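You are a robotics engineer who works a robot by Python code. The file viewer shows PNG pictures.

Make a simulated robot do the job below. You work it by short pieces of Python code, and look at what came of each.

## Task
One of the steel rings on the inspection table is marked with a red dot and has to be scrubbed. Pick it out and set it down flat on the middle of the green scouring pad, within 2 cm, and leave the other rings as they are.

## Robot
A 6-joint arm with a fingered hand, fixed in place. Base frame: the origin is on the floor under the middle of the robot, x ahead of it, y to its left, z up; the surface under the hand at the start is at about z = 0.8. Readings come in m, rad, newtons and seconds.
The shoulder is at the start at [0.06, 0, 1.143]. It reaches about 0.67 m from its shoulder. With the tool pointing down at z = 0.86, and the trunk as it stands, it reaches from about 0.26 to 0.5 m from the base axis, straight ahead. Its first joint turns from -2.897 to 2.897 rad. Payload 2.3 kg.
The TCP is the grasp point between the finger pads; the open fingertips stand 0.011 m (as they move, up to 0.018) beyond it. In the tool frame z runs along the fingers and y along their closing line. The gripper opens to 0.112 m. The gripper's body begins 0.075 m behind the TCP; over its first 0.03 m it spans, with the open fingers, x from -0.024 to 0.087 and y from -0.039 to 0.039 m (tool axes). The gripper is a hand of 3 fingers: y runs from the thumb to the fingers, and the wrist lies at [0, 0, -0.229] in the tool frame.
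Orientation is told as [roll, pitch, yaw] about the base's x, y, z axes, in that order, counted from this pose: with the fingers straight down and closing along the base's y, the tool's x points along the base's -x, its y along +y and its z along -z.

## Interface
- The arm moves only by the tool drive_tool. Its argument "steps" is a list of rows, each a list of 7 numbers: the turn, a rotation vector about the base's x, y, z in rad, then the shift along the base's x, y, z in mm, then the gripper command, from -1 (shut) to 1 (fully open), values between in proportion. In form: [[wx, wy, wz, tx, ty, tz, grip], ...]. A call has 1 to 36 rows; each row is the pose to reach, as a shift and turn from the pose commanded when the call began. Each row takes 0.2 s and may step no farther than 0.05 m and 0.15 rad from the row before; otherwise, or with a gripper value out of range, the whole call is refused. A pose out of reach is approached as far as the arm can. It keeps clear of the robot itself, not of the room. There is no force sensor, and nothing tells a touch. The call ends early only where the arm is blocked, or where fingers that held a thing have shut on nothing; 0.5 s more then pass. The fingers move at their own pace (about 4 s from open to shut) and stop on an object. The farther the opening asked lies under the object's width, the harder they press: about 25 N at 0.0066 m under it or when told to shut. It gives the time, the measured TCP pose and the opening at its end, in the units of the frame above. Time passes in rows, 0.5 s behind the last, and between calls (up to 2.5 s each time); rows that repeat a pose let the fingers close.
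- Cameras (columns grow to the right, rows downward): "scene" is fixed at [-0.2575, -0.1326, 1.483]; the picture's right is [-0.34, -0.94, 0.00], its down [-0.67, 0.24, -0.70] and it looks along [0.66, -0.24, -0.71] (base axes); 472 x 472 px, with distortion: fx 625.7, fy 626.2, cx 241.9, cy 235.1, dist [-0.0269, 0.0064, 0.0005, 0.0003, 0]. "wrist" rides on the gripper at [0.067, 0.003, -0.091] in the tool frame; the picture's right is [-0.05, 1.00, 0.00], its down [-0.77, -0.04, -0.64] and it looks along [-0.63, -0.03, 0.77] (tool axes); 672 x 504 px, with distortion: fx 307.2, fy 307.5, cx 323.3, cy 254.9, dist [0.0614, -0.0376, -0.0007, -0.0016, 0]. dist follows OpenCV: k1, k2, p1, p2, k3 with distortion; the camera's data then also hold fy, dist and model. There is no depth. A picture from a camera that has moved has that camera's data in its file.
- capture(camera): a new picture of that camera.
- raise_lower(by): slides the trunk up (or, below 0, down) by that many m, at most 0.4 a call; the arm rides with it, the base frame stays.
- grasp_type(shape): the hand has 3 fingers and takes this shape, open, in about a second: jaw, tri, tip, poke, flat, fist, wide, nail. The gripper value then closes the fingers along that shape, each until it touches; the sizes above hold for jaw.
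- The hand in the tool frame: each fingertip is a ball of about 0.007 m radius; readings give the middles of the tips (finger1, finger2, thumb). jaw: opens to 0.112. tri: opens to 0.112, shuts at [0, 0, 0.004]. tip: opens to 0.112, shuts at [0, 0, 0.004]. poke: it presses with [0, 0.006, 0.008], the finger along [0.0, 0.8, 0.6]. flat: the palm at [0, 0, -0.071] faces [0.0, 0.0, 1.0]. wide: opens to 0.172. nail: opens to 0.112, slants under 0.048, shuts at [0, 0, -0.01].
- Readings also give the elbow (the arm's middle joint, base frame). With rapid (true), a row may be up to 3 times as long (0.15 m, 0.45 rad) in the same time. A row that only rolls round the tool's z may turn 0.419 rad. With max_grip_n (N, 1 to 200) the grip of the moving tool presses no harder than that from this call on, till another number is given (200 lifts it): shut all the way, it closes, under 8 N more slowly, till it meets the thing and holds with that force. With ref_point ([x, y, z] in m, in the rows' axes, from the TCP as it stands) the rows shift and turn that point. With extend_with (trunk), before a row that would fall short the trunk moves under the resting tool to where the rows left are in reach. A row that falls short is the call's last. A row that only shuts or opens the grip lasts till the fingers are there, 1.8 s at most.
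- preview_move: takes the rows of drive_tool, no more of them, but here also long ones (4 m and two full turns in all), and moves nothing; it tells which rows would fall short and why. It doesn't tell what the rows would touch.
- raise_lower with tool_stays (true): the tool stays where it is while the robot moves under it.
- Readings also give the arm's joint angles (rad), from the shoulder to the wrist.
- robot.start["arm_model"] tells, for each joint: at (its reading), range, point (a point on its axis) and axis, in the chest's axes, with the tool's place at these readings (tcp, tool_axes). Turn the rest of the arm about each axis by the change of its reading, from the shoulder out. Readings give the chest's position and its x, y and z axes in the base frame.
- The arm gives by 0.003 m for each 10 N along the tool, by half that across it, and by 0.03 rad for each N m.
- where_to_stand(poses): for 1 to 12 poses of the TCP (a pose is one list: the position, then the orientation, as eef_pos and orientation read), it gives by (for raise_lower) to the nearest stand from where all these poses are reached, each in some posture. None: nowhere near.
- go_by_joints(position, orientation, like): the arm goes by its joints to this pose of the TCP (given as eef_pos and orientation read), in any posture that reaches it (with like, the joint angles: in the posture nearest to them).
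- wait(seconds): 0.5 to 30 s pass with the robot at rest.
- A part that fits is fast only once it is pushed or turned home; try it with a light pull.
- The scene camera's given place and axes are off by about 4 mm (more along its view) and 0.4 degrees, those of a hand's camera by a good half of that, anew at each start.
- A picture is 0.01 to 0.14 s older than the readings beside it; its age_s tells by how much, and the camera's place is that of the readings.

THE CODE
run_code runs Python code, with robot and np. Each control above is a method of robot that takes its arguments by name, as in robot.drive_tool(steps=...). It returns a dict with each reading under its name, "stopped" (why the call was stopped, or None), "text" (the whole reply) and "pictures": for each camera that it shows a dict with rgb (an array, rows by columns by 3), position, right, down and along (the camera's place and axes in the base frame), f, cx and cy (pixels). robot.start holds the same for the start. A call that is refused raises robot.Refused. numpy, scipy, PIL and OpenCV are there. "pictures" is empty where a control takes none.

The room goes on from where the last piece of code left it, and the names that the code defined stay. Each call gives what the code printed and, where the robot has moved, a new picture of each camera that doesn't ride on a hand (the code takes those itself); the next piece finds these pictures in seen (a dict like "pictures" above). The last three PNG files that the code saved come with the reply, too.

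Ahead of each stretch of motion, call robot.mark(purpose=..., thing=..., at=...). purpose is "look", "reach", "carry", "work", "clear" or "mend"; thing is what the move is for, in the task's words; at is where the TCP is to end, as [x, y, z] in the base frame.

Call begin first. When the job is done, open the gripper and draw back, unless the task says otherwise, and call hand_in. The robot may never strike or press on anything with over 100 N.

Request:
begin()

```text
The code runs in /workdir/runs/start0.
t: 0.0
eef_pos: [0.3432, -0.1631, 1.0726]
orientation: [0.0, -0.003, -0.002]
grip_width: 0.1119
shape: jaw
fingertips: [[0.0098, 0.0629, 0.0053], [-0.0101, 0.062, 0.0054], [-0.0005, -0.0627, 0.0053]]
joint angles: [0.522, 0.408, 0.0, 1.487, -0.428, 1.478, -2.519]
elbow: [0.1633, -0.0581, 1.3393]
trunk travel left (down, up): [-0.498, 0.092]
chest position: [-0.0007, -0.0001, 1.1424]
chest axes: [[1.0, -0.0004, 0.0005], [0.0004, 1.0, -0.0006], [-0.0005, 0.0006, 1.0]]
at 0 s; pictures: scene
```

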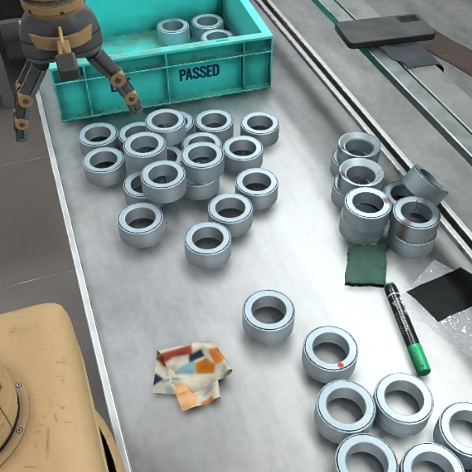

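```python
from PIL import Image
import cv2
print({k:(v if k not in('pictures','text') else None) for k,v in robot.start.items()})
s=robot.capture(camera='scene'); w=robot.capture(camera='wrist')
S=s['pictures']['scene']; W=w['pictures']['wrist']
print({k:v for k,v in S.items() if k!='rgb'}); print({k:v for k,v in W.items() if k!='rgb'})
Image.fromarray(S['rgb']).resize((1416,1416),Image.LANCZOS).save('s.png')
Image.fromarray(W['rgb']).resize((1344,1008),Image.LANCZOS).save('w.png')
Image.fromarray(S['rgb'][220:472,220:472]).resize((1260,1260),Image.LANCZOS).save('sc.png')
```

```text
{'stopped': None, 'text': None, 't': 0.0, 'eef_pos': [0.3432, -0.1631, 1.0726], 'orientation': [0.0, -0.003, -0.002], 'grip_width': 0.1119, 'shape': 'jaw', 'fingertips': [[0.0098, 0.0629, 0.0053], [-0.0101, 0.062, 0.0054], [-0.0005, -0.0627, 0.0053]], 'joint angles': [0.522, 0.408, 0.0, 1.487, -0.428, 1.478, -2.519], 'elbow': [0.1633, -0.0581, 1.3393], 'trunk travel left (down, up)': [-0.498, 0.092], 'chest position': [-0.0007, -0.0001, 1.1424], 'chest axes': [[1.0, -0.0004, 0.0005], [0.0004, 1.0, -0.0006], [-0.0005, 0.0006, 1.0]], 'pictures': None, 'arm_model': {'at': [0.52185, 0.40841, 0.0, 1.4872, -0.42691, 1.47812, -2.51938], 'range': [[-2.86234, 2.86234], [-1.46608, 2.05949], [0.0, 0.0], [0.03491, 2.56563], [-2.86234, 2.86234], [-2.86234, 2.86234], [-3.00197, 3.00197]], 'point': [[0.0605, -0.0006, -0.1412], [0.0606, -0.0007, 0.0001], [0.0842, -0.0144, 0.063], [0.1633, -0.0599, 0.198], [0.2272, -0.0966, 0.2048], [0.3451, -0.1644, 0.1589], [0.3451, -0.1643, 0.0889]], 'axis': [[-0.0005, 0.0006, -1.0], [0.4985, 0.8669, 0.0003], [0.0, 0.0, 0.0], [0.4985, 0.8669, 0.0003], [0.8214, -0.4722, -0.3199], [0.7044, 0.5044, -0.4995], [0.0002, 0.001, -1.0]], 'slides': [False, False, False, False, False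, False, False], 'tcp': [0.3452, -0.1642, -0.0698], 'tool_axes': [[-1.0, 0.0012, -0.0002], [0.0012, 1.0, 0.001], [0.0002, 0.001, -1.0]]}}
{'position': array([-0.2575, -0.1326,  1.483 ]), 'right': array([-0.3435, -0.9392,  0.    ]), 'down': array([-0.6688,  0.2446, -0.7021]), 'along': array([ 0.6594, -0.2411, -0.7121]), 'f': 625.7, 'cx': 241.9, 'cy': 235.1, 'fy': 626.2, 'dist': array([-0.0269,  0.0064,  0.0005,  0.0003,  0.    ]), 'model': 'radial', 'age_s': 0.094}
{'position': array([ 0.2757, -0.1579,  1.1643]), 'right': array([ 0.0488,  0.9988, -0.0015]), 'down': array([ 0.7708, -0.0367,  0.636 ]), 'along': array([ 0.6352, -0.0322, -0.7717]), 'f': 307.2, 'cx': 323.3, 'cy': 254.9, 'fy': 307.5, 'dist': array([ 0.0614, -0.0376, -0.0007, -0.0016,  0.    ]), 'model': 'radial', 'age_s': 0.031}
at 0 s; pictures: s.png, w.png, sc.png
```

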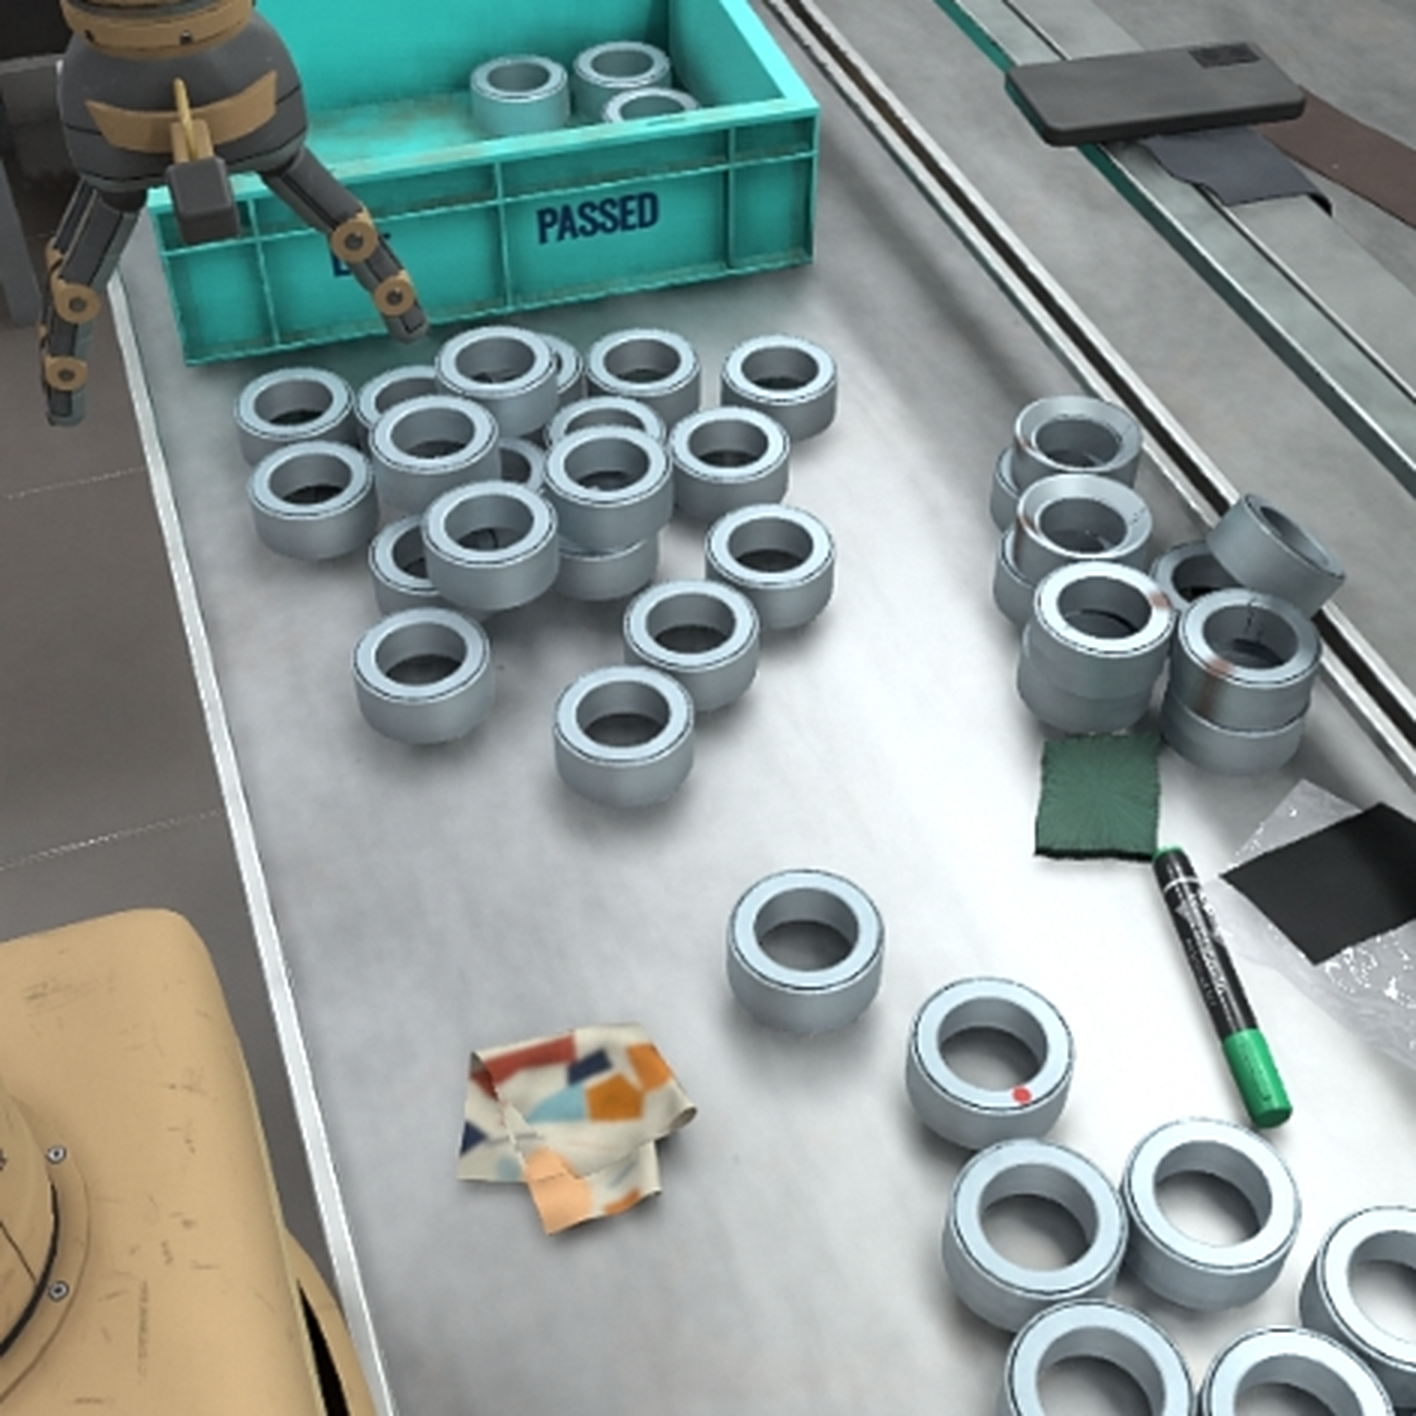

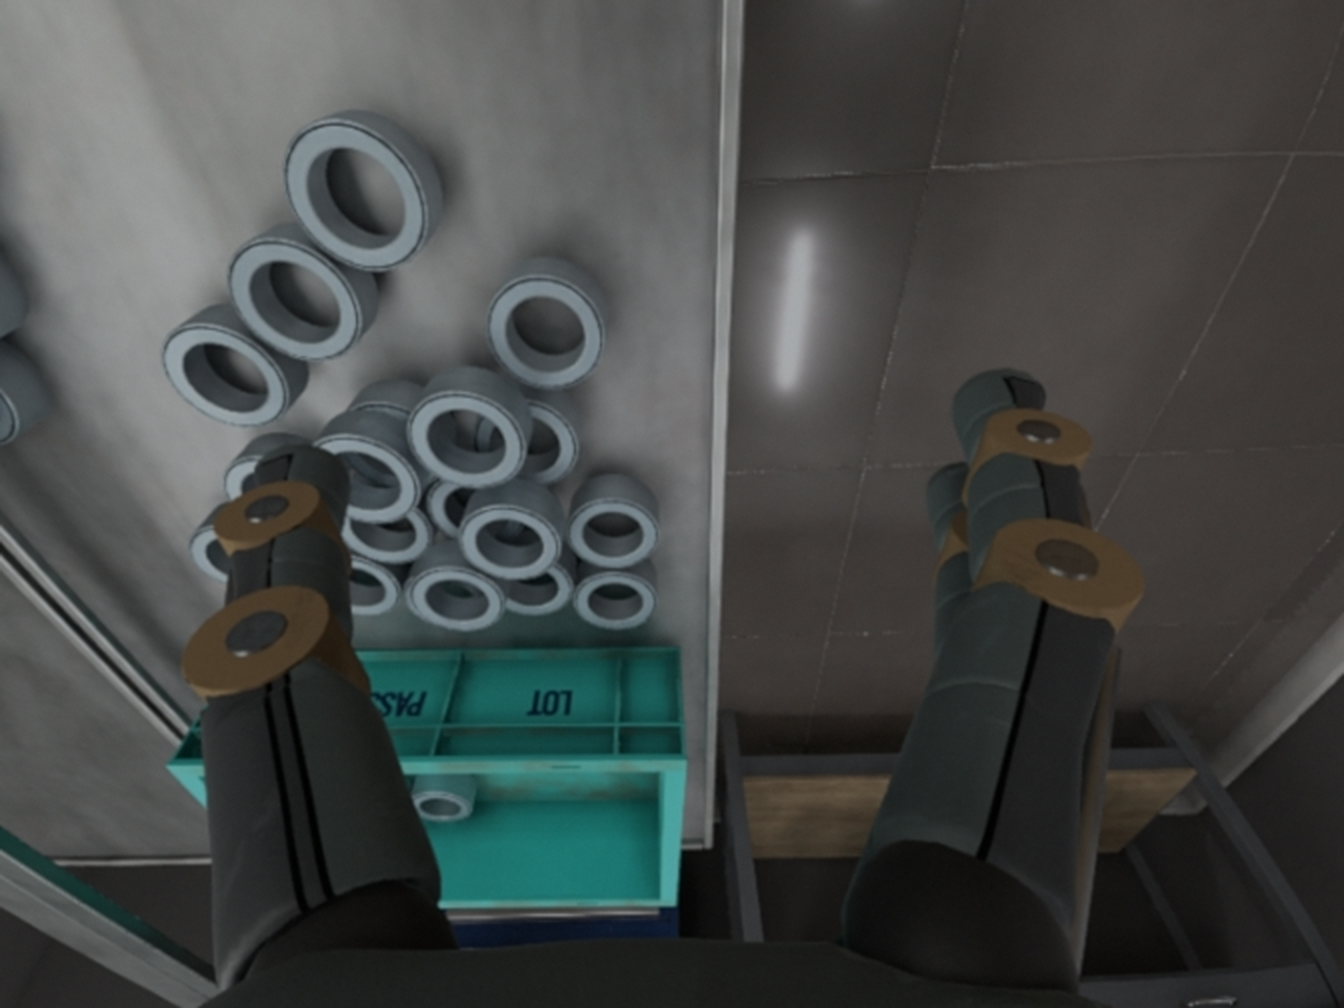

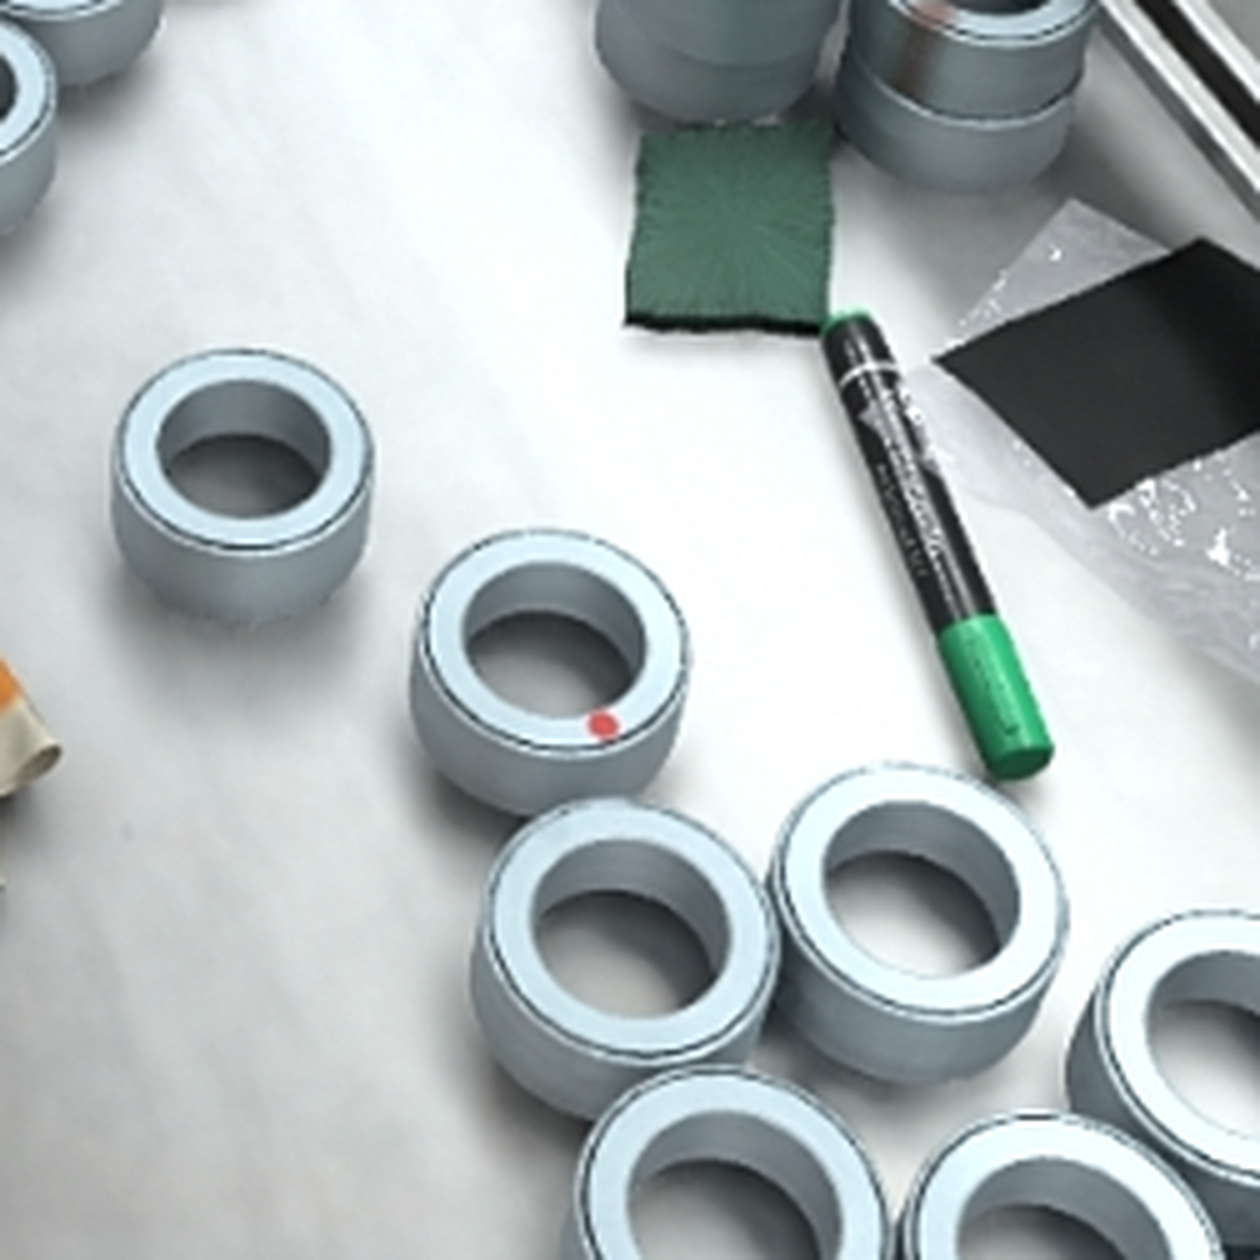

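```python
from scipy.optimize import least_squares, minimize
from scipy.ndimage import map_coordinates, gaussian_filter
def K(P): return np.array([[P['f'],0,P['cx']],[0,P['fy'],P['cy']],[0,0,1]])
def Rm(P): return np.array([P['right'],P['down'],P['along']])
def ray(P,uv):
    p=cv2.undistortPoints(np.array(uv,float).reshape(-1,1,2),K(P),np.array(P['dist'])).reshape(-1,2)
    d=np.c_[p,np.ones(len(p))]@Rm(P); return d/np.linalg.norm(d,axis=1,keepdims=True)
def onz(P,uv,z):
    d=ray(P,uv); return P['position']+d*((z-P['position'][2])/d[:,2])[:,None]
def proj(P,X):
    c=(np.array(X,float).reshape(-1,3)-P['position'])@Rm(P).T
    return cv2.projectPoints(c,np.zeros(3),np.zeros(3),K(P),np.array(P['dist']))[0].reshape(-1,2)
def tri(obs):
    A=np.zeros((3,3));b=np.zeros(3)
    for P,uv in obs:
        d=ray(P,uv)[0];M=np.eye(3)-np.outer(d,d);A+=M;b+=M@P['position']
    X=np.linalg.solve(A,b)
    return X,[np.linalg.norm(np.cross(X-P['position'],ray(P,uv)[0])) for P,uv in obs]
s3=lambda u,v:((u+.5)/3-.5,(v+.5)/3-.5)
w2=lambda u,v:((u+.5)/2-.5,(v+.5)/2-.5)
c5=lambda u,v:(220+(u+.5)/5-.5,220+(v+.5)/5-.5)
for a,b in [((623,716),(356,197)),((422,655),(545,333)),((691,625),(296,301)),((770,546),(227,374)),((490,524),(467,439)),((310,483),(613,533))]:
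    print(tri([(S,s3(*a)),(W,w2(*b))]))
print('crate corner',tri([(S,s3(187,364)),(W,w2(679,648))]))
for z in (0.83,0.84):
    print(z,'marked',onz(S,[c5(553,640),c5(420,640),c5(688,645),c5(463,640),c5(645,640)],z))
    print('neigh',onz(S,[c5(245,449),c5(630,929),c5(920,888)],z))
for z in (0.8,0.81):
    print('pad',onz(S,[c5(640,132),c5(836,120),c5(828,322),c5(626,316)],z))
```

```text
(array([ 0.3432119 , -0.29887152,  0.84517639]), [np.float64(0.0012276269353933438), np.float64(0.0012276269353932868)])
(array([ 0.40793123, -0.2187255 ,  0.85432014]), [np.float64(0.0002465838460800009), np.float64(0.0002465838460800117)])
(array([ 0.39148174, -0.3491896 ,  0.84410378]), [np.float64(0.0026289887592999134), np.float64(0.0026289887592997677)])
(array([ 0.43242428, -0.4066039 ,  0.84377876]), [np.float64(0.004239373717037524), np.float64(0.004239373717037442)])
(array([ 0.45282096, -0.26583087,  0.88549687]), [np.float64(0.0026494632019587287), np.float64(0.0026494632019586953)])
(array([ 0.53072934, -0.19204936,  0.87557835]), [np.float64(0.00018065461956512054), np.float64(0.00018065461956517096)])
crate corner (array([ 0.59958346, -0.15019927,  0.91378979]), [np.float64(0.003316594199581314), np.float64(0.003316594199581297)])
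0.83 marked [[ 0.12463279 -0.38947376  0.83      ]
 [ 0.13605844 -0.35833837  0.83      ]
 [ 0.11168323 -0.42040692  0.83      ]
 [ 0.13236664 -0.36840314  0.83      ]
 [ 0.11671681 -0.41102139  0.83      ]]
neigh [[ 0.20663668 -0.33960651  0.83      ]
 [ 0.04612774 -0.37142804  0.83      ]
 [ 0.03217771 -0.44000913  0.83      ]]
0.84 marked [[ 0.11878083 -0.38554001  0.84      ]
 [ 0.13003151 -0.35488142  0.84      ]
 [ 0.10602958 -0.41599947  0.84      ]
 [ 0.12639625 -0.36479207  0.84      ]
 [ 0.11098608 -0.40675766  0.84      ]]
neigh [[ 0.19952892 -0.33643642  0.84      ]
 [ 0.04147801 -0.36777065  0.84      ]
 [ 0.0277416  -0.43530148  0.84      ]]
pad [[ 0.2985584  -0.50563134  0.8       ]
 [ 0.28263911 -0.56376395  0.8       ]
 [ 0.21300194 -0.52206428  0.8       ]
 [ 0.23485392 -0.46893585  0.8       ]]
pad [[ 0.29041699 -0.50016968  0.81      ]
 [ 0.27473077 -0.55745115  0.81      ]
 [ 0.20611319 -0.51636202  0.81      ]
 [ 0.22764523 -0.46401146  0.81      ]]
at 0 s; pictures: none, as the robot has not moved
```

```python
def circ(c,r,n=90):
    a=np.linspace(0,2*np.pi,n,endpoint=False); return np.c_[c[0]+r*np.cos(a),c[1]+r*np.sin(a),np.full(n,c[2])]
def samp(G,uv): return map_coordinates(G,[uv[:,1],uv[:,0]],order=3,mode='nearest',prefilter=False)
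def fit_inner(P,c0,r0,mask=None):
    G=gaussian_filter(P['rgb'].astype(float).mean(2),0.4)
    dist=np.linalg.norm(np.array(c0)-P['position']); e=1.2*dist/P['f']
    def cost(p):
        c=[p[0]/1000,p[1]/1000,c0[2]];r=p[2]/1000
        d=samp(G,proj(P,circ(c,r+e)))-samp(G,proj(P,circ(c,r-e)))
        if mask is not None: d=d[mask]
        return -np.mean(np.sign(d)*np.sqrt(np.abs(d)+1))
    best=None
    for dx,dy in [(0,0),(2,0),(-2,0),(0,2),(0,-2)]:
        x0=np.array([c0[0]*1000+dx,c0[1]*1000+dy,r0*1000])
        r=minimize(cost,x0,method='Nelder-Mead',options=dict(initial_simplex=np.vstack([x0,x0+np.eye(3)*1.5]),xatol=0.01,fatol=1e-4))
        if best is None or r.fun<best.fun: best=r
    return best.x/1000,-best.fun
np.set_printoptions(precision=4,suppress=True)
for z in (0.83,0.84,0.85):
  print('z',z)
  for a,b in [((623,716),(356,197)),((422,655),(545,333)),((691,625),(296,301)),((770,546),(227,374)),((310,483),(613,533))]:
    print(fit_inner(S,onz(S,[s3(*a)],z)[0],0.022)[0],fit_inner(W,onz(W,[w2(*b)],z)[0],0.022)[0])
  print('marked',fit_inner(S,onz(S,[c5(553,640)],z)[0],0.022))
def topdown(P,z,x0,x1,y0,y1,res=0.0004):
    xs=np.arange(x0,x1,res);ys=np.arange(y1,y0,-res)
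    X,Y=np.meshgrid(xs,ys);uv=proj(P,np.c_[X.ravel(),Y.ravel(),np.full(X.size,z)]).astype(np.float32)
    im=cv2.remap(P['rgb'],uv[:,0].reshape(X.shape),uv[:,1].reshape(X.shape),cv2.INTER_CUBIC)
    for x in np.arange(np.ceil(x0*20)/20,x1,0.05):
        u=int(round((x-x0)/res));cv2.line(im,(u,0),(u,im.shape[0]),(255,200,0),1);cv2.putText(im,'%.2f'%x,(u+2,14),0,0.5,(255,0,0),1)
    for y in np.arange(np.ceil(y0*20)/20,y1,0.05):
        v=int(round((y1-y)/res));cv2.line(im,(0,v),(im.shape[1],v),(255,200,0),1);cv2.putText(im,'%.2f'%y,(2,v-2),0,0.5,(255,0,0),1)
    return im
Image.fromarray(topdown(S,0.803,-0.02,0.44,-0.68,-0.26)).save('td0.png')
Image.fromarray(topdown(S,0.837,-0.02,0.44,-0.68,-0.26)).save('td1.png')
Image.fromarray(topdown(S,0.873,-0.02,0.44,-0.68,-0.26)).save('td2.png')
```

```text
z 0.83
[ 0.3602 -0.3047  0.023 ] [ 0.3474 -0.3046  0.0228]
[ 0.4354 -0.2221  0.0229] [ 0.4197 -0.2235  0.0224]
[ 0.4101 -0.3571  0.023 ] [ 0.3966 -0.3556  0.0227]
[ 0.4533 -0.4172  0.0229] [ 0.4391 -0.4143  0.0225]
[ 0.5939 -0.1972  0.0229] [ 0.5726 -0.1982  0.0221]
marked (array([ 0.1252, -0.39  ,  0.0231]), np.float64(10.00569230174733))
z 0.84
[ 0.3507 -0.302   0.0226] [ 0.3453 -0.3002  0.0221]
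[ 0.4248 -0.2207  0.0225] [ 0.4154 -0.2215  0.0218]
[ 0.3999 -0.3536  0.0226] [ 0.3929 -0.3496  0.022 ]
[ 0.4425 -0.4129  0.0226] [ 0.4342 -0.4066  0.0219]
[ 0.5809 -0.1962  0.0225] [ 0.5638 -0.197   0.0214]
marked (array([ 0.1194, -0.3861,  0.0227]), np.float64(10.005692213169388))
z 0.85
[ 0.3412 -0.2994  0.0223] [ 0.3431 -0.2958  0.0214]
[ 0.4141 -0.2194  0.0222] [ 0.4111 -0.2195  0.0211]
[ 0.3896 -0.3502  0.0223] [ 0.3893 -0.3437  0.0213]
[ 0.4316 -0.4085  0.0222] [ 0.4293 -0.3989  0.0212]
[ 0.5678 -0.1952  0.0222] [ 0.5549 -0.1958  0.0208]
marked (array([ 0.1135, -0.3821,  0.0224]), np.float64(10.005692830168933))
at 0 s; pictures: td0.png, td1.png, td2.png
```

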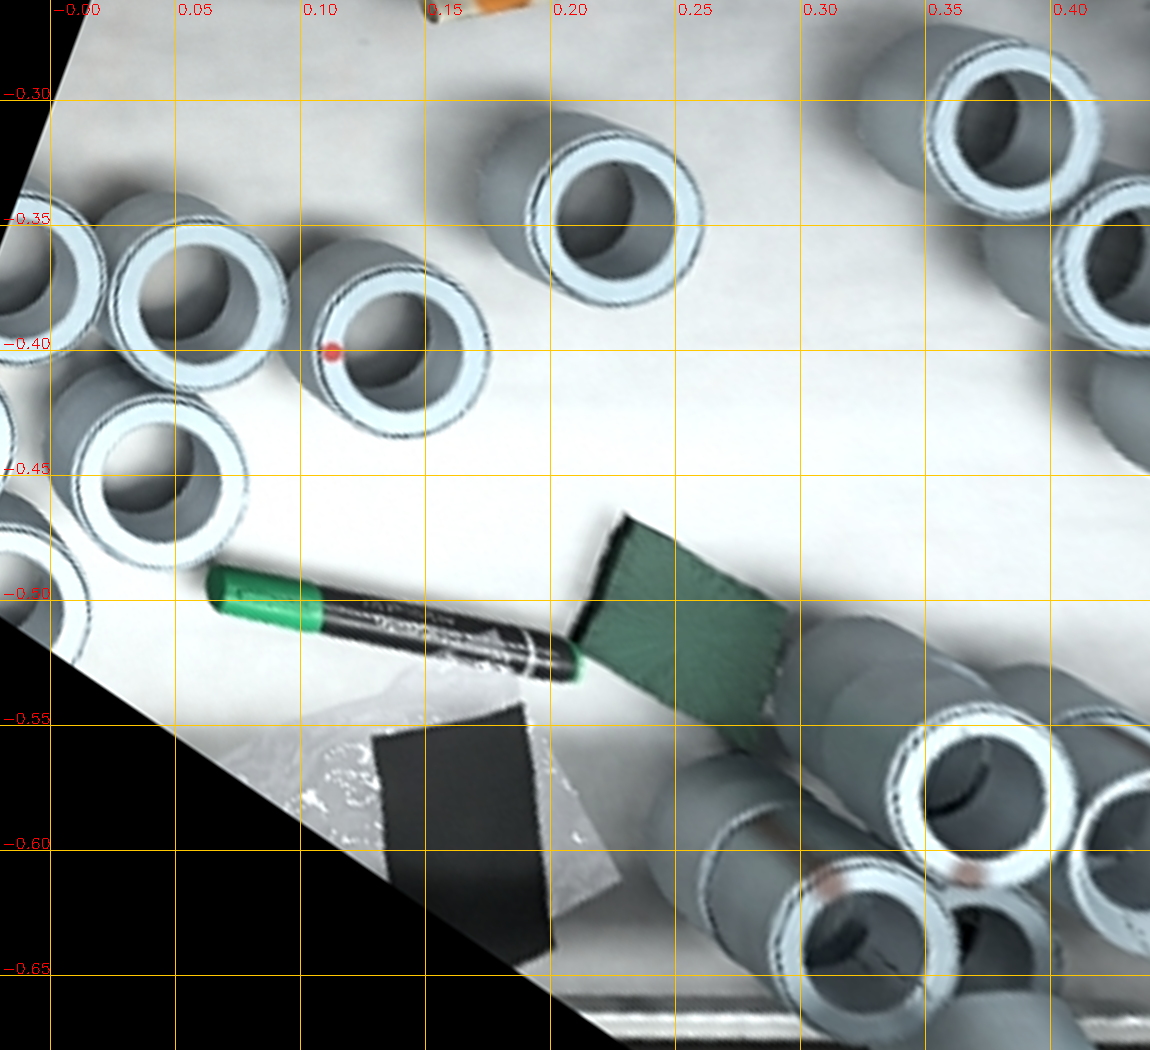

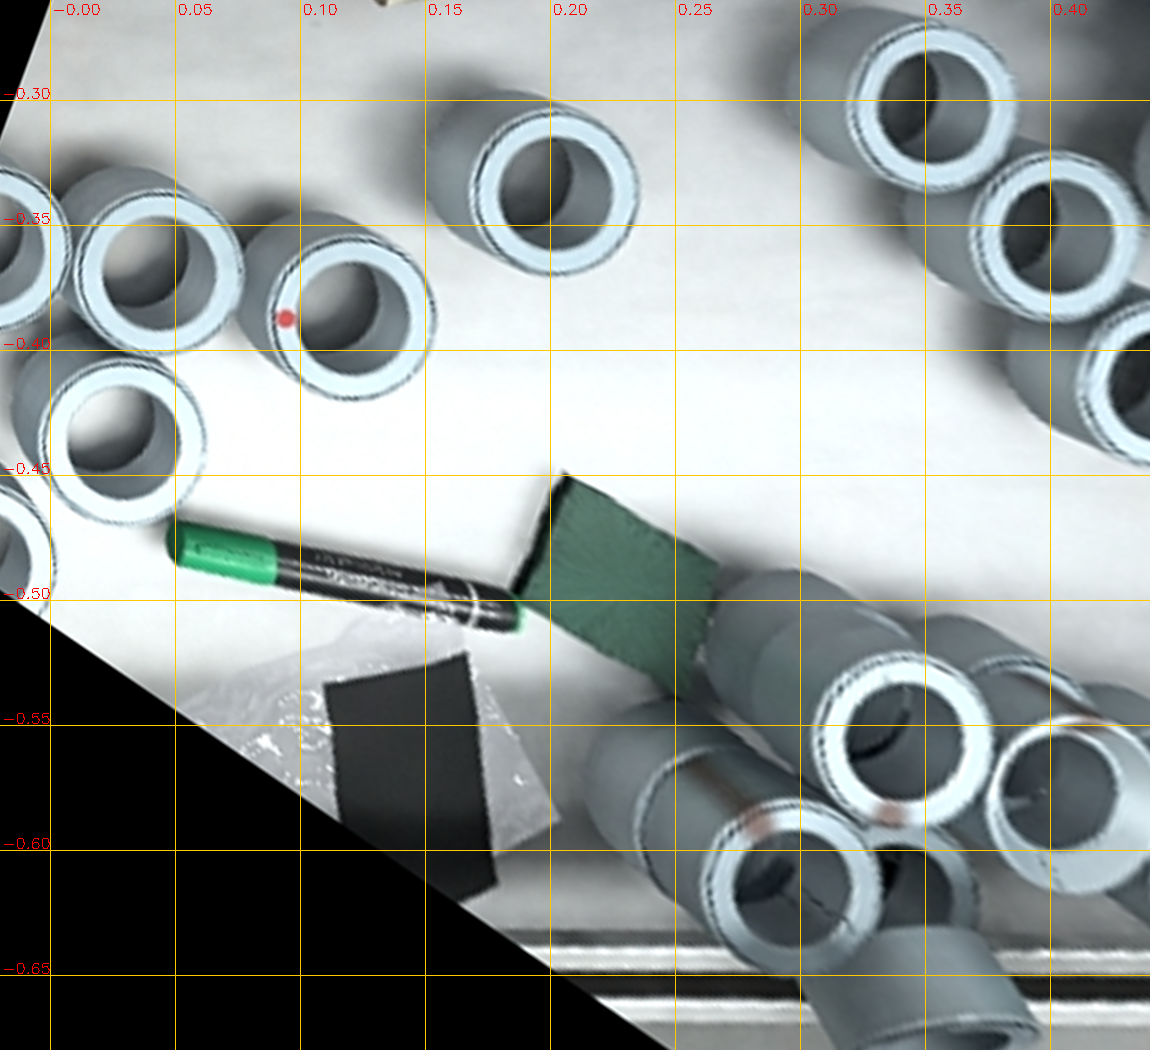

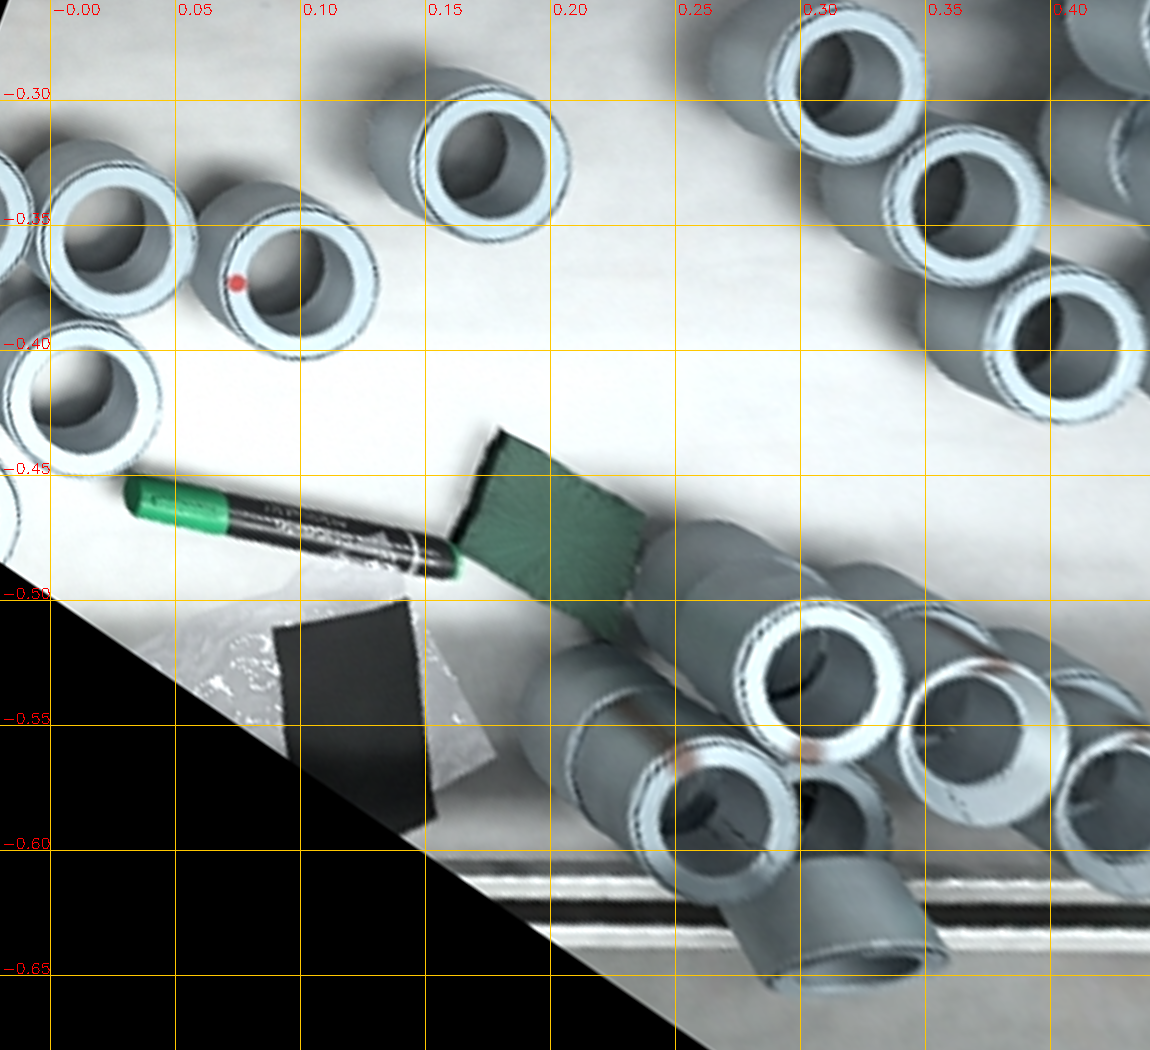

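```python
from scipy.spatial.transform import Rotation as Rot
R0=np.diag([-1.,1,-1])
def Rori(o): return Rot.from_euler('xyz',o).as_matrix()@R0
def ori(psi,th): return [0,np.radians(th),np.radians((psi+180+180)%360-180)]
def tcp_for(mid,o,tz=0.01): return np.array(mid)-tz*Rori(o)[:,2]
for th in (0,30,35,40,45):
  for psi in (-38,-45):
    og=ori(-20,th);op=ori(psi,th)
    poses=[list(tcp_for([0.122,-0.388,0.818],og))+og,list(tcp_for([0.122,-0.388,0.93],og))+og,list(tcp_for([0.252,-0.513,0.823],op))+op,list(tcp_for([0.245,-0.505,0.88],op))+op]
    r=robot.where_to_stand(poses=[[float(x) for x in p] for p in poses]);print(th,psi,r['text'])
am=robot.start['arm_model']
def fk(q,chest):
    R=np.eye(3);t=np.zeros(3);pts=[]
    for i in range(7):
        p=np.array(am['point'][i]);a=np.array(am['axis'][i]);pts.append(R@p+t+chest)
        Ri=Rot.from_rotvec(a*(q[i]-am['at'][i])).as_matrix()
        t=R@(p-Ri@p)+t;R=R@Ri
    return R@np.array(am['tcp'])+t+chest,R@np.array(am['tool_axes']).T,np.array(pts)
def ik(p,Rt,q0,chest):
    def f(q):
        a,b,_=fk(q,chest);return np.r_[a-p,0.2*Rot.from_matrix(b@Rt.T).as_rotvec(),q[2]]
    r=least_squares(f,q0);return r.x,np.linalg.norm(r.fun)
for dz in (0,-0.08):
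    chest=np.array([0,0,1.1424+dz]);q=np.array(am['at']);p0=np.array(robot.start['eef_pos'])+[0,0,dz]
    p1=np.array([0.115,-0.385,0.92])
    print('dz',dz)
    for i,u in enumerate(np.linspace(0,1,25)):
        o=[0,np.radians(40)*u**2,np.radians(-200)*u]
        q,e=ik(p0+(p1-p0)*u,Rori(o),q,chest)
        if i%3==0: print(q,round(e,4),fk(q,chest)[2][5])
    for psi,m in [(-20,[0.122,-0.388,0.818]),(-30,[0.19,-0.45,0.87]),(-40,[0.252,-0.513,0.823])]:
        o=ori(psi,40);q,e=ik(tcp_for(m,o),Rori(o),q,chest);print('  ',q,round(e,4),fk(q,chest)[2][[3,5]].ravel())
```

```text
0 -38 by: None
0 -45 by: None
30 -38 by: None
30 -45 by: None
35 -38 by: None
35 -45 by: None
40 -38 by: None
40 -45 by: -0.1
45 -38 by: -0.1
45 -45 by: -0.1
dz 0
[ 0.5213  0.3977 -0.      1.5039 -0.4249  1.4701 -2.5167] 0.0 [ 0.3431 -0.1631  1.3013]
[ 0.6405  0.3911 -0.      1.6063 -0.388   1.3632 -2.1594] 0.0 [ 0.3169 -0.1918  1.2822]
[ 0.771   0.4339  0.      1.6334 -0.3643  1.3169 -1.8405] 0.0 [ 0.2926 -0.2262  1.2629]
[ 0.9213  0.5165  0.      1.5968 -0.3287  1.3192 -1.5728] 0.0 [ 0.2635 -0.2679  1.243 ]
[ 1.0931  0.623   0.      1.5191 -0.263   1.3463 -1.3542] 0.0 [ 0.2223 -0.3131  1.2215]
[ 1.2811  0.7341 -0.      1.4366 -0.1513  1.3611 -1.1698] 0.0 [ 0.1653 -0.3523  1.1975]
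[ 1.475   0.8283  0.      1.4001  0.0299  1.3155 -1.0103] 0.0 [ 0.0963 -0.3733  1.1695]
[ 1.6606  0.891  -0.      1.4577  0.318   1.1737 -0.9079] 0.0 [ 0.0275 -0.3675  1.1359]
[ 1.8161  0.9354  0.      1.6155  0.7876  0.9714 -0.9831] 0.0 [-0.0231 -0.3348  1.0952]
   [ 1.8126  1.2804  0.      1.4201  0.9448  0.8904 -1.1456] 0.0 [ 0.006  -0.2218  1.1791 -0.0222 -0.3356  1.0009]
   [ 1.5798  1.1691  0.      1.3306  1.0284  0.7421 -0.6999] 0.0 [ 0.0585 -0.223   1.2042  0.0571 -0.3734  1.0529]
   [ 1.3939  1.6614 -0.      0.4639  0.6314  0.7014  0.1057] 0.0 [ 0.1001 -0.2223  1.0917  0.1344 -0.4145  1.0059]
dz -0.08
[ 0.5213  0.3977 -0.      1.5039 -0.4249  1.4701 -2.5167] 0.0 [ 0.3431 -0.1631  1.2213]
[ 0.6405  0.3794 -0.      1.5759 -0.407   1.4158 -2.1785] 0.0 [ 0.3169 -0.1918  1.2122]
[ 0.771   0.4063  0.      1.5789 -0.4011  1.4194 -1.8767] 0.0 [ 0.2926 -0.2262  1.2029]
[ 0.9213  0.471  -0.      1.5235 -0.3845  1.4679 -1.6214] 0.0 [ 0.2635 -0.2679  1.193 ]
[ 1.0932  0.5583 -0.      1.4328 -0.3397  1.5354 -1.4064] 0.0 [ 0.2223 -0.3131  1.1815]
[ 1.2812  0.6468 -0.      1.3463 -0.248   1.5806 -1.2107] 0.0 [ 0.1653 -0.3523  1.1675]
[ 1.4751  0.709  -0.      1.3218 -0.0838  1.5465 -1.0166] 0.0 [ 0.0963 -0.3733  1.1495]
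[ 1.6606  0.7234 -0.      1.4137  0.1809  1.3884 -0.8451] 0.0 [ 0.0275 -0.3675  1.1259]
[ 1.8162  0.6986  0.      1.6276  0.5911  1.1248 -0.7928] 0.0 [-0.0231 -0.3348  1.0952]
   [ 1.8128  0.9852 -0.      1.5952  0.8191  0.9522 -1.0113] 0.0 [ 0.0109 -0.2019  1.1638 -0.0222 -0.3356  1.0009]
   [ 1.5799  0.9161  0.      1.4209  0.8204  0.8248 -0.4874] 0.0 [ 0.0587 -0.2005  1.1778  0.0571 -0.3734  1.0529]
   [1.394  1.2849 0.     0.8731 0.6742 0.6757 0.0697] 0.0 [ 0.1006 -0.2251  1.0981  0.1344 -0.4145  1.0059]
at 0 s; pictures: scene
```

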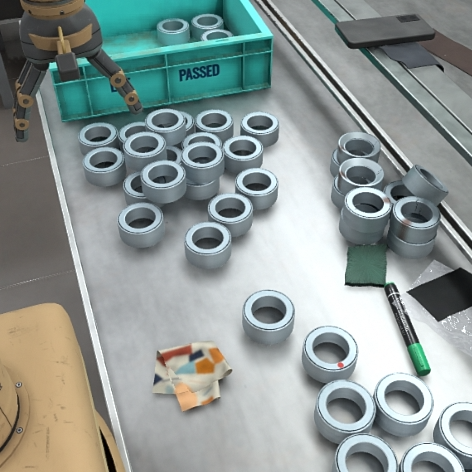

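```python
TH=42
def rows_for(poses,p0,Rs):
    return [[float(x) for x in np.r_[Rot.from_matrix(R@Rs.T).as_rotvec(),(np.array(p)-p0)*1000,g]] for p,R,g in poses]
p0=np.array(robot.start['eef_pos']);Rs=Rori(robot.start['orientation'])
p1=np.array([0.115,-0.385,0.92])
poses=[(p0+(p1-p0)*u,Rori([0,np.radians(TH)*u**2,np.radians(-200)*u]),1) for u in np.linspace(0,1,27)[1:]]
for psi,m in [(-20,[0.122,-0.388,0.818]),(-20,[0.122,-0.388,0.87]),(-30,[0.19,-0.45,0.87]),(-42,[0.245,-0.505,0.86]),(-42,[0.252,-0.513,0.823])]:
    o=ori(psi,TH);poses.append((tcp_for(m,o),Rori(o),1))
print(robot.preview_move(steps=rows_for(poses,p0,Rs))['text'])
for psi in (-36,-39,-42):
    op=ori(psi,TH);og=ori(-20,TH)
    P=[list(tcp_for([0.122,-0.388,0.818],og))+og,list(p1)+og,list(tcp_for([0.252,-0.513,0.823],op))+op,list(tcp_for([0.245,-0.505,0.88],op))+op]
    print(psi,robot.where_to_stand(poses=[[float(x) for x in p] for p in P])['text'])
```

```text
would fall short: row 24, 25, 26, 27, 28, 29, 30, 31 (row 24: joint 6 at its end (1 is at the shoulder); short by 0.008 m and 3.211 rad; another posture of the arm reaches the last pose; with extend_with the robot looks for a place from which the rows are in reach)
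fingertips at the last pose, as now bent (base frame): [[0.215, -0.562, 0.834], [0.204, -0.552, 0.821], [0.293, -0.464, 0.828]]
-36 by: None
-39 by: -0.1
-42 by: -0.1
at 0 s; pictures: scene
```

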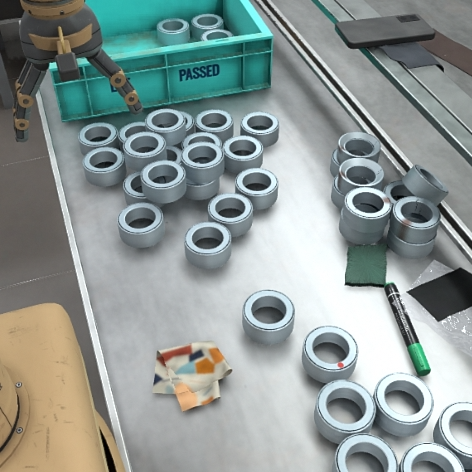

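```python
def rows_for(poses,p0,Rs):
    out=[];prev=np.zeros(3)
    for p,R,g in poses:
        v=Rot.from_matrix(R@Rs.T).as_rotvec();n=np.linalg.norm(v)
        if n>1e-6:
            v2=v*(n-2*np.pi)/n
            if np.linalg.norm(v2-prev)<np.linalg.norm(v-prev): v=v2
        prev=v;out.append([float(x) for x in np.r_[v,(np.array(p)-p0)*1000,g]])
    return out
rw=rows_for(poses,p0,Rs);print(np.array(rw)[20:])
print(robot.preview_move(steps=rw)['text'])
```

```text
[[   0.6733    0.1087   -2.7433 -184.3154 -179.2269 -123.2538    1.    ]
 [   0.7716    0.072    -2.8549 -193.0923 -187.7615 -129.1231    1.    ]
 [   0.8781    0.0227   -2.9606 -201.8692 -196.2962 -134.9923    1.    ]
 [   0.9926   -0.041    -3.059  -210.6462 -204.8308 -140.8615    1.    ]
 [   1.1148   -0.1213   -3.1484 -219.4231 -213.3654 -146.7308    1.    ]
 [   1.2438   -0.2206   -3.2268 -228.2    -221.9    -152.6       1.    ]
 [   1.2438   -0.2206   -3.2268 -227.4878 -222.6114 -247.1686    1.    ]
 [   1.2438   -0.2206   -3.2268 -227.4878 -222.6114 -195.1686    1.    ]
 [   1.2984   -0.3493   -3.3691 -158.9948 -283.5543 -195.1686    1.    ]
 [   1.361    -0.524    -3.5324 -103.1726 -337.4226 -205.1686    1.    ]
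 [   1.361    -0.524    -3.5324  -96.1726 -345.4226 -242.1686    1.    ]]
every row is in reach
fingertips at the last pose, as now bent (base frame): [[0.215, -0.562, 0.834], [0.204, -0.552, 0.821], [0.293, -0.464, 0.828]]
at 0 s; pictures: scene
```

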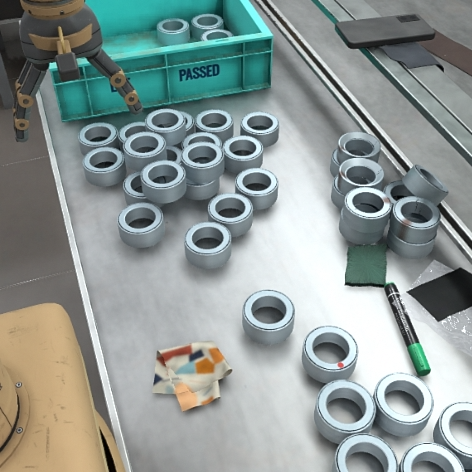

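```python
def prof(n,k=3):
    v=np.minimum(1,np.minimum(np.arange(1,n+1),np.arange(n,0,-1))/(k+0.5));return np.cumsum(v)/v.sum()
def check(poses,p0,Rs):
    pp,RR=p0,Rs;m=[]
    for p,R,g in poses:
        m.append((np.linalg.norm(p-pp),Rot.from_matrix(R@RR.T).magnitude()));pp,RR=p,R
    return np.max(m,0)
gw=lambda w:2*w/0.112-1
p1=np.array([0.114,-0.385,0.91])
poses=[]
for u in prof(31):
    p=p0+(p1-p0)*np.array([1-(1-u)**1.3,1-(1-u)**1.3,u**1.3])
    poses.append((p,Rori([0,np.radians(TH)*u**1.7,np.radians(-200)*u]),1+(gw(0.094)-1)*u))
print(check(poses,p0,Rs))
rw=rows_for(poses,p0,Rs)
pv=robot.preview_move(steps=rw)['text'];print(pv)
if pv.startswith('every row'):
    robot.mark(purpose='reach',thing='steel ring with the red dot',at=[float(x) for x in p1])
    r=robot.drive_tool(steps=rw);print(r['text'])
    cmd_p,cmd_R=poses[-1][0],poses[-1][1]
    W1=robot.capture(camera='wrist')['pictures']['wrist']
    print({k:v for k,v in W1.items() if k!='rgb'})
    Image.fromarray(W1['rgb']).resize((1344,1008),Image.LANCZOS).save('w.png')
```

```text
[0.0146 0.1296]
every row is in reach
fingertips at the last pose, as now bent (base frame): [[0.104, -0.447, 0.914], [0.09, -0.442, 0.9], [0.139, -0.327, 0.907]]
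t: 7.3
eef_pos: [0.1168, -0.3855, 0.9105]
orientation: [0.002, 0.732, 2.792]
grip_width: 0.0942
shape: jaw
fingertips: [[0.01, 0.054, 0.0046], [-0.0096, 0.0544, 0.0049], [0.0, -0.0545, 0.0027]]
joint angles: [1.826, 0.984, 0.0, 1.604, 0.841, 0.981, -1.054]
elbow: [0.007, -0.1998, 1.2455]
joints allow a turn about the tool's z of: [4.014, -1.92]
trunk travel left (down, up): [-0.498, 0.092]
chest position: [-0.0012, -0.0012, 1.1423]
chest axes: [[1.0, 0.0, 0.0014], [0.0, 1.0, 0.0001], [-0.0014, -0.0001, 1.0]]
{'position': array([ 0.1032, -0.3844,  1.0232]), 'right': array([-0.374 , -0.9269, -0.0306]), 'down': array([-0.9259,  0.3751, -0.0441]), 'along': array([ 0.0523,  0.0118, -0.9986]), 'f': 307.2, 'cx': 323.3, 'cy': 254.9, 'fy': 307.5, 'dist': array([ 0.0614, -0.0376, -0.0007, -0.0016,  0.    ]), 'model': 'radial', 'age_s': 0.024}
at 7 s; pictures: scene, w.png
```

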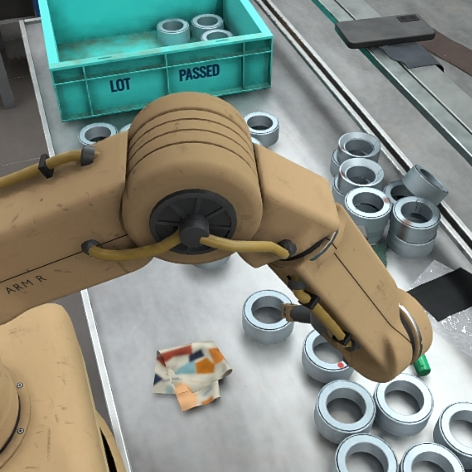

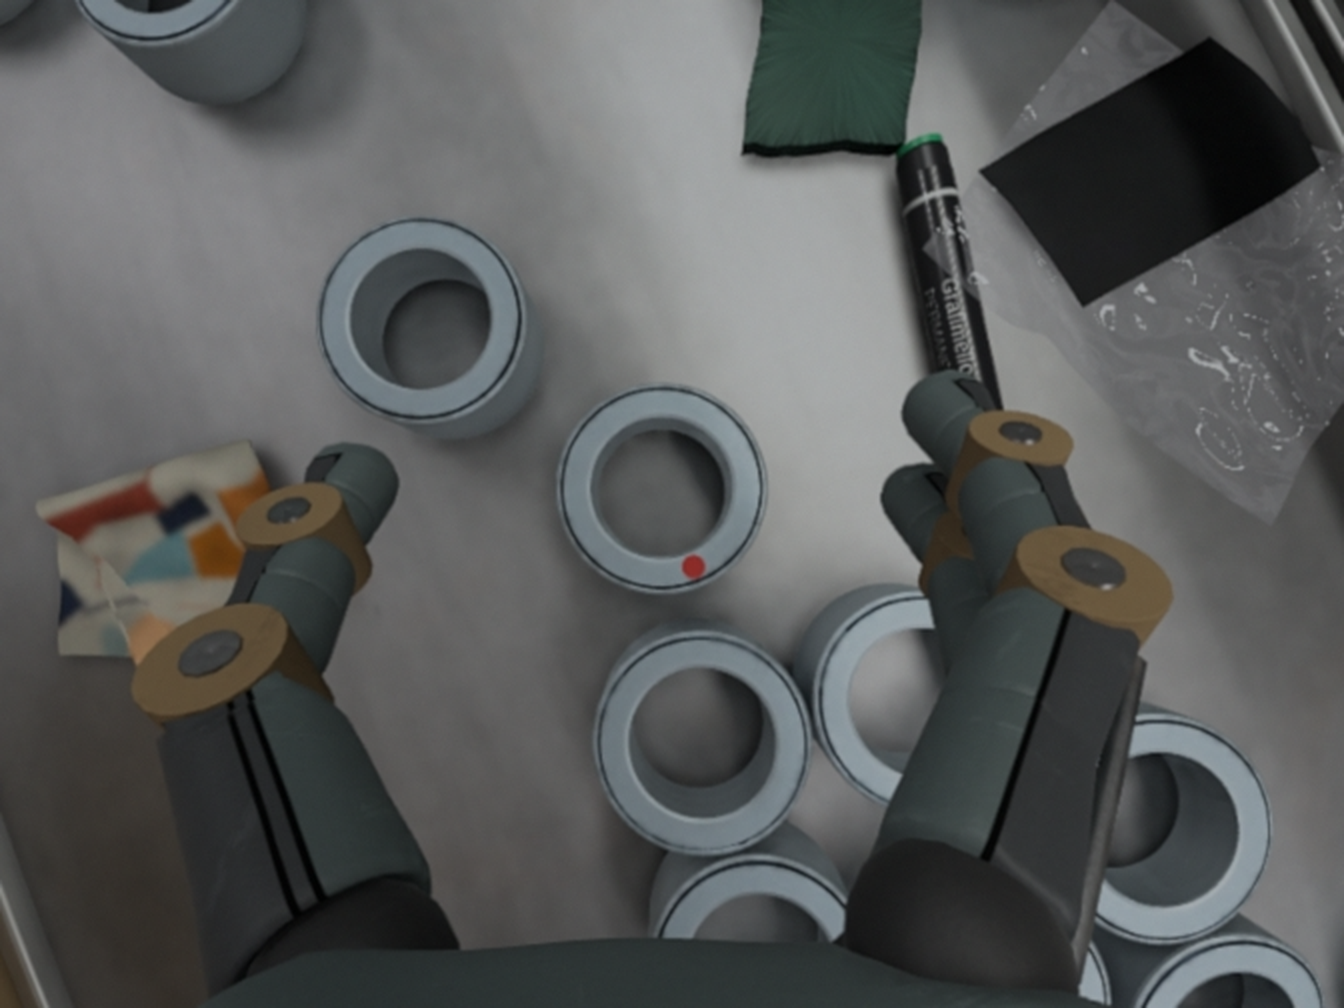

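```python
for z in (0.82,0.825,0.83,0.835):
    print('z',z)
    for n,a,b in [('marked',(553,640),(662,488)),('n1',(245,449),(420,319)),('n2',(630,929),(702,741))]:
        print(n,fit_inner(S,onz(S,[c5(*a)],z)[0],0.023)[0],fit_inner(W1,onz(W1,[w2(*b)],z)[0],0.0225)[0])
    print('A start wrist',fit_inner(W,onz(W,[w2(356,197)],z)[0],0.023)[0])
    X=onz(W1,[w2(557,490),w2(768,487),w2(662,383),w2(662,594)],z);print('outer',np.linalg.norm(X[0]-X[1]),np.linalg.norm(X[2]-X[3]),X.mean(0))
# bottom circle of bore of n1
for z in (0.785,0.79,0.795,0.80):
    X=onz(W1,[w2(383,345),w2(390,311),w2(412,288),w2(443,279),w2(470,285),w2(387,362)],z)[:,:2]
    f=least_squares(lambda p:np.linalg.norm(X-p[:2],axis=1)-p[2],[*X.mean(0),0.02]);print('bottom',z,f.x)
print('dot',tri([(S,c5(603,725)),(W1,w2(693,567))]))
print('pad corner',tri([(S,c5(626,324)),(W1,w2(742,153))]))
print('black',tri([(S,c5(932,358)),(W1,w2(979,172))]),tri([(S,c5(1091,509)),(W1,w2(1084,306))]))
Image.fromarray(topdown(W1,0.795,0.05,0.44,-0.64,-0.24)).save('td0.png')
a=topdown(W1,0.828,0.28,0.42,-0.37,-0.24,0.0003);b=topdown(W,0.828,0.28,0.42,-0.37,-0.24,0.0003);c=topdown(S,0.828,0.28,0.42,-0.37,-0.24,0.0003)
Image.fromarray(np.hstack([a,b,c])).save('td1.png')
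Image.fromarray(topdown(S,0.795,0.05,0.44,-0.64,-0.24)).save('td2.png')
```

```text
z 0.82
marked [ 0.1311 -0.394   0.0234] [ 0.1194 -0.3892  0.0235]
n1 [ 0.2142 -0.3428  0.0235] [ 0.2019 -0.3357  0.0237]
n2 [ 0.0515 -0.3754  0.0236] [ 0.038  -0.3705  0.0237]
A start wrist [ 0.3496 -0.309   0.0235]
outer 0.06979921520084197 0.06990284015780687 [ 0.1188 -0.3893  0.82  ]
z 0.825
marked [ 0.1282 -0.392   0.0233] [ 0.119  -0.3891  0.0229]
n1 [ 0.2107 -0.3412  0.0233] [ 0.1995 -0.3369  0.0231]
n2 [ 0.0491 -0.3736  0.0234] [ 0.0396 -0.3708  0.0231]
A start wrist [ 0.3485 -0.3068  0.0231]
outer 0.06808171482680547 0.06818278995707344 [ 0.1184 -0.3892  0.825 ]
z 0.83
marked [ 0.1252 -0.39    0.0231] [ 0.1186 -0.389   0.0223]
n1 [ 0.2071 -0.3396  0.0231] [ 0.1971 -0.3381  0.0225]
n2 [ 0.0468 -0.3718  0.0232] [ 0.0412 -0.3712  0.0225]
A start wrist [ 0.3474 -0.3046  0.0228]
outer 0.06636421445276898 0.06646273975634001 [ 0.118  -0.3891  0.83  ]
z 0.835
marked [ 0.1223 -0.3881  0.0229] [ 0.1182 -0.3889  0.0217]
n1 [ 0.2036 -0.338   0.0229] [ 0.1946 -0.3393  0.0219]
n2 [ 0.0445 -0.3699  0.023 ] [ 0.0429 -0.3715  0.0219]
A start wrist [ 0.3464 -0.3024  0.0224]
outer 0.06464671407873251 0.0647426895556066 [ 0.1176 -0.389   0.835 ]
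bottom 0.785 [ 0.2079 -0.3326  0.0238]
bottom 0.79 [ 0.2057 -0.3337  0.0233]
bottom 0.795 [ 0.2035 -0.3348  0.0228]
bottom 0.8 [ 0.2013 -0.3359  0.0223]
dot (array([ 0.0926, -0.3876,  0.8389]), [np.float64(0.0011363433722973535), np.float64(0.001136343372297322)])
pad corner (array([ 0.1992, -0.4462,  0.8451]), [np.float64(0.0009708811159207833), np.float64(0.0009708811159208008)])
black (array([ 0.1774, -0.5288,  0.8181]), [np.float64(0.0030177224283661026), np.float64(0.0030177224283660237)]) (array([ 0.1234, -0.5479,  0.8095]), [np.float64(0.0023215266788261793), np.float64(0.002321526678826181)])
at 7 s; pictures: td0.png, td1.png, td2.png
```

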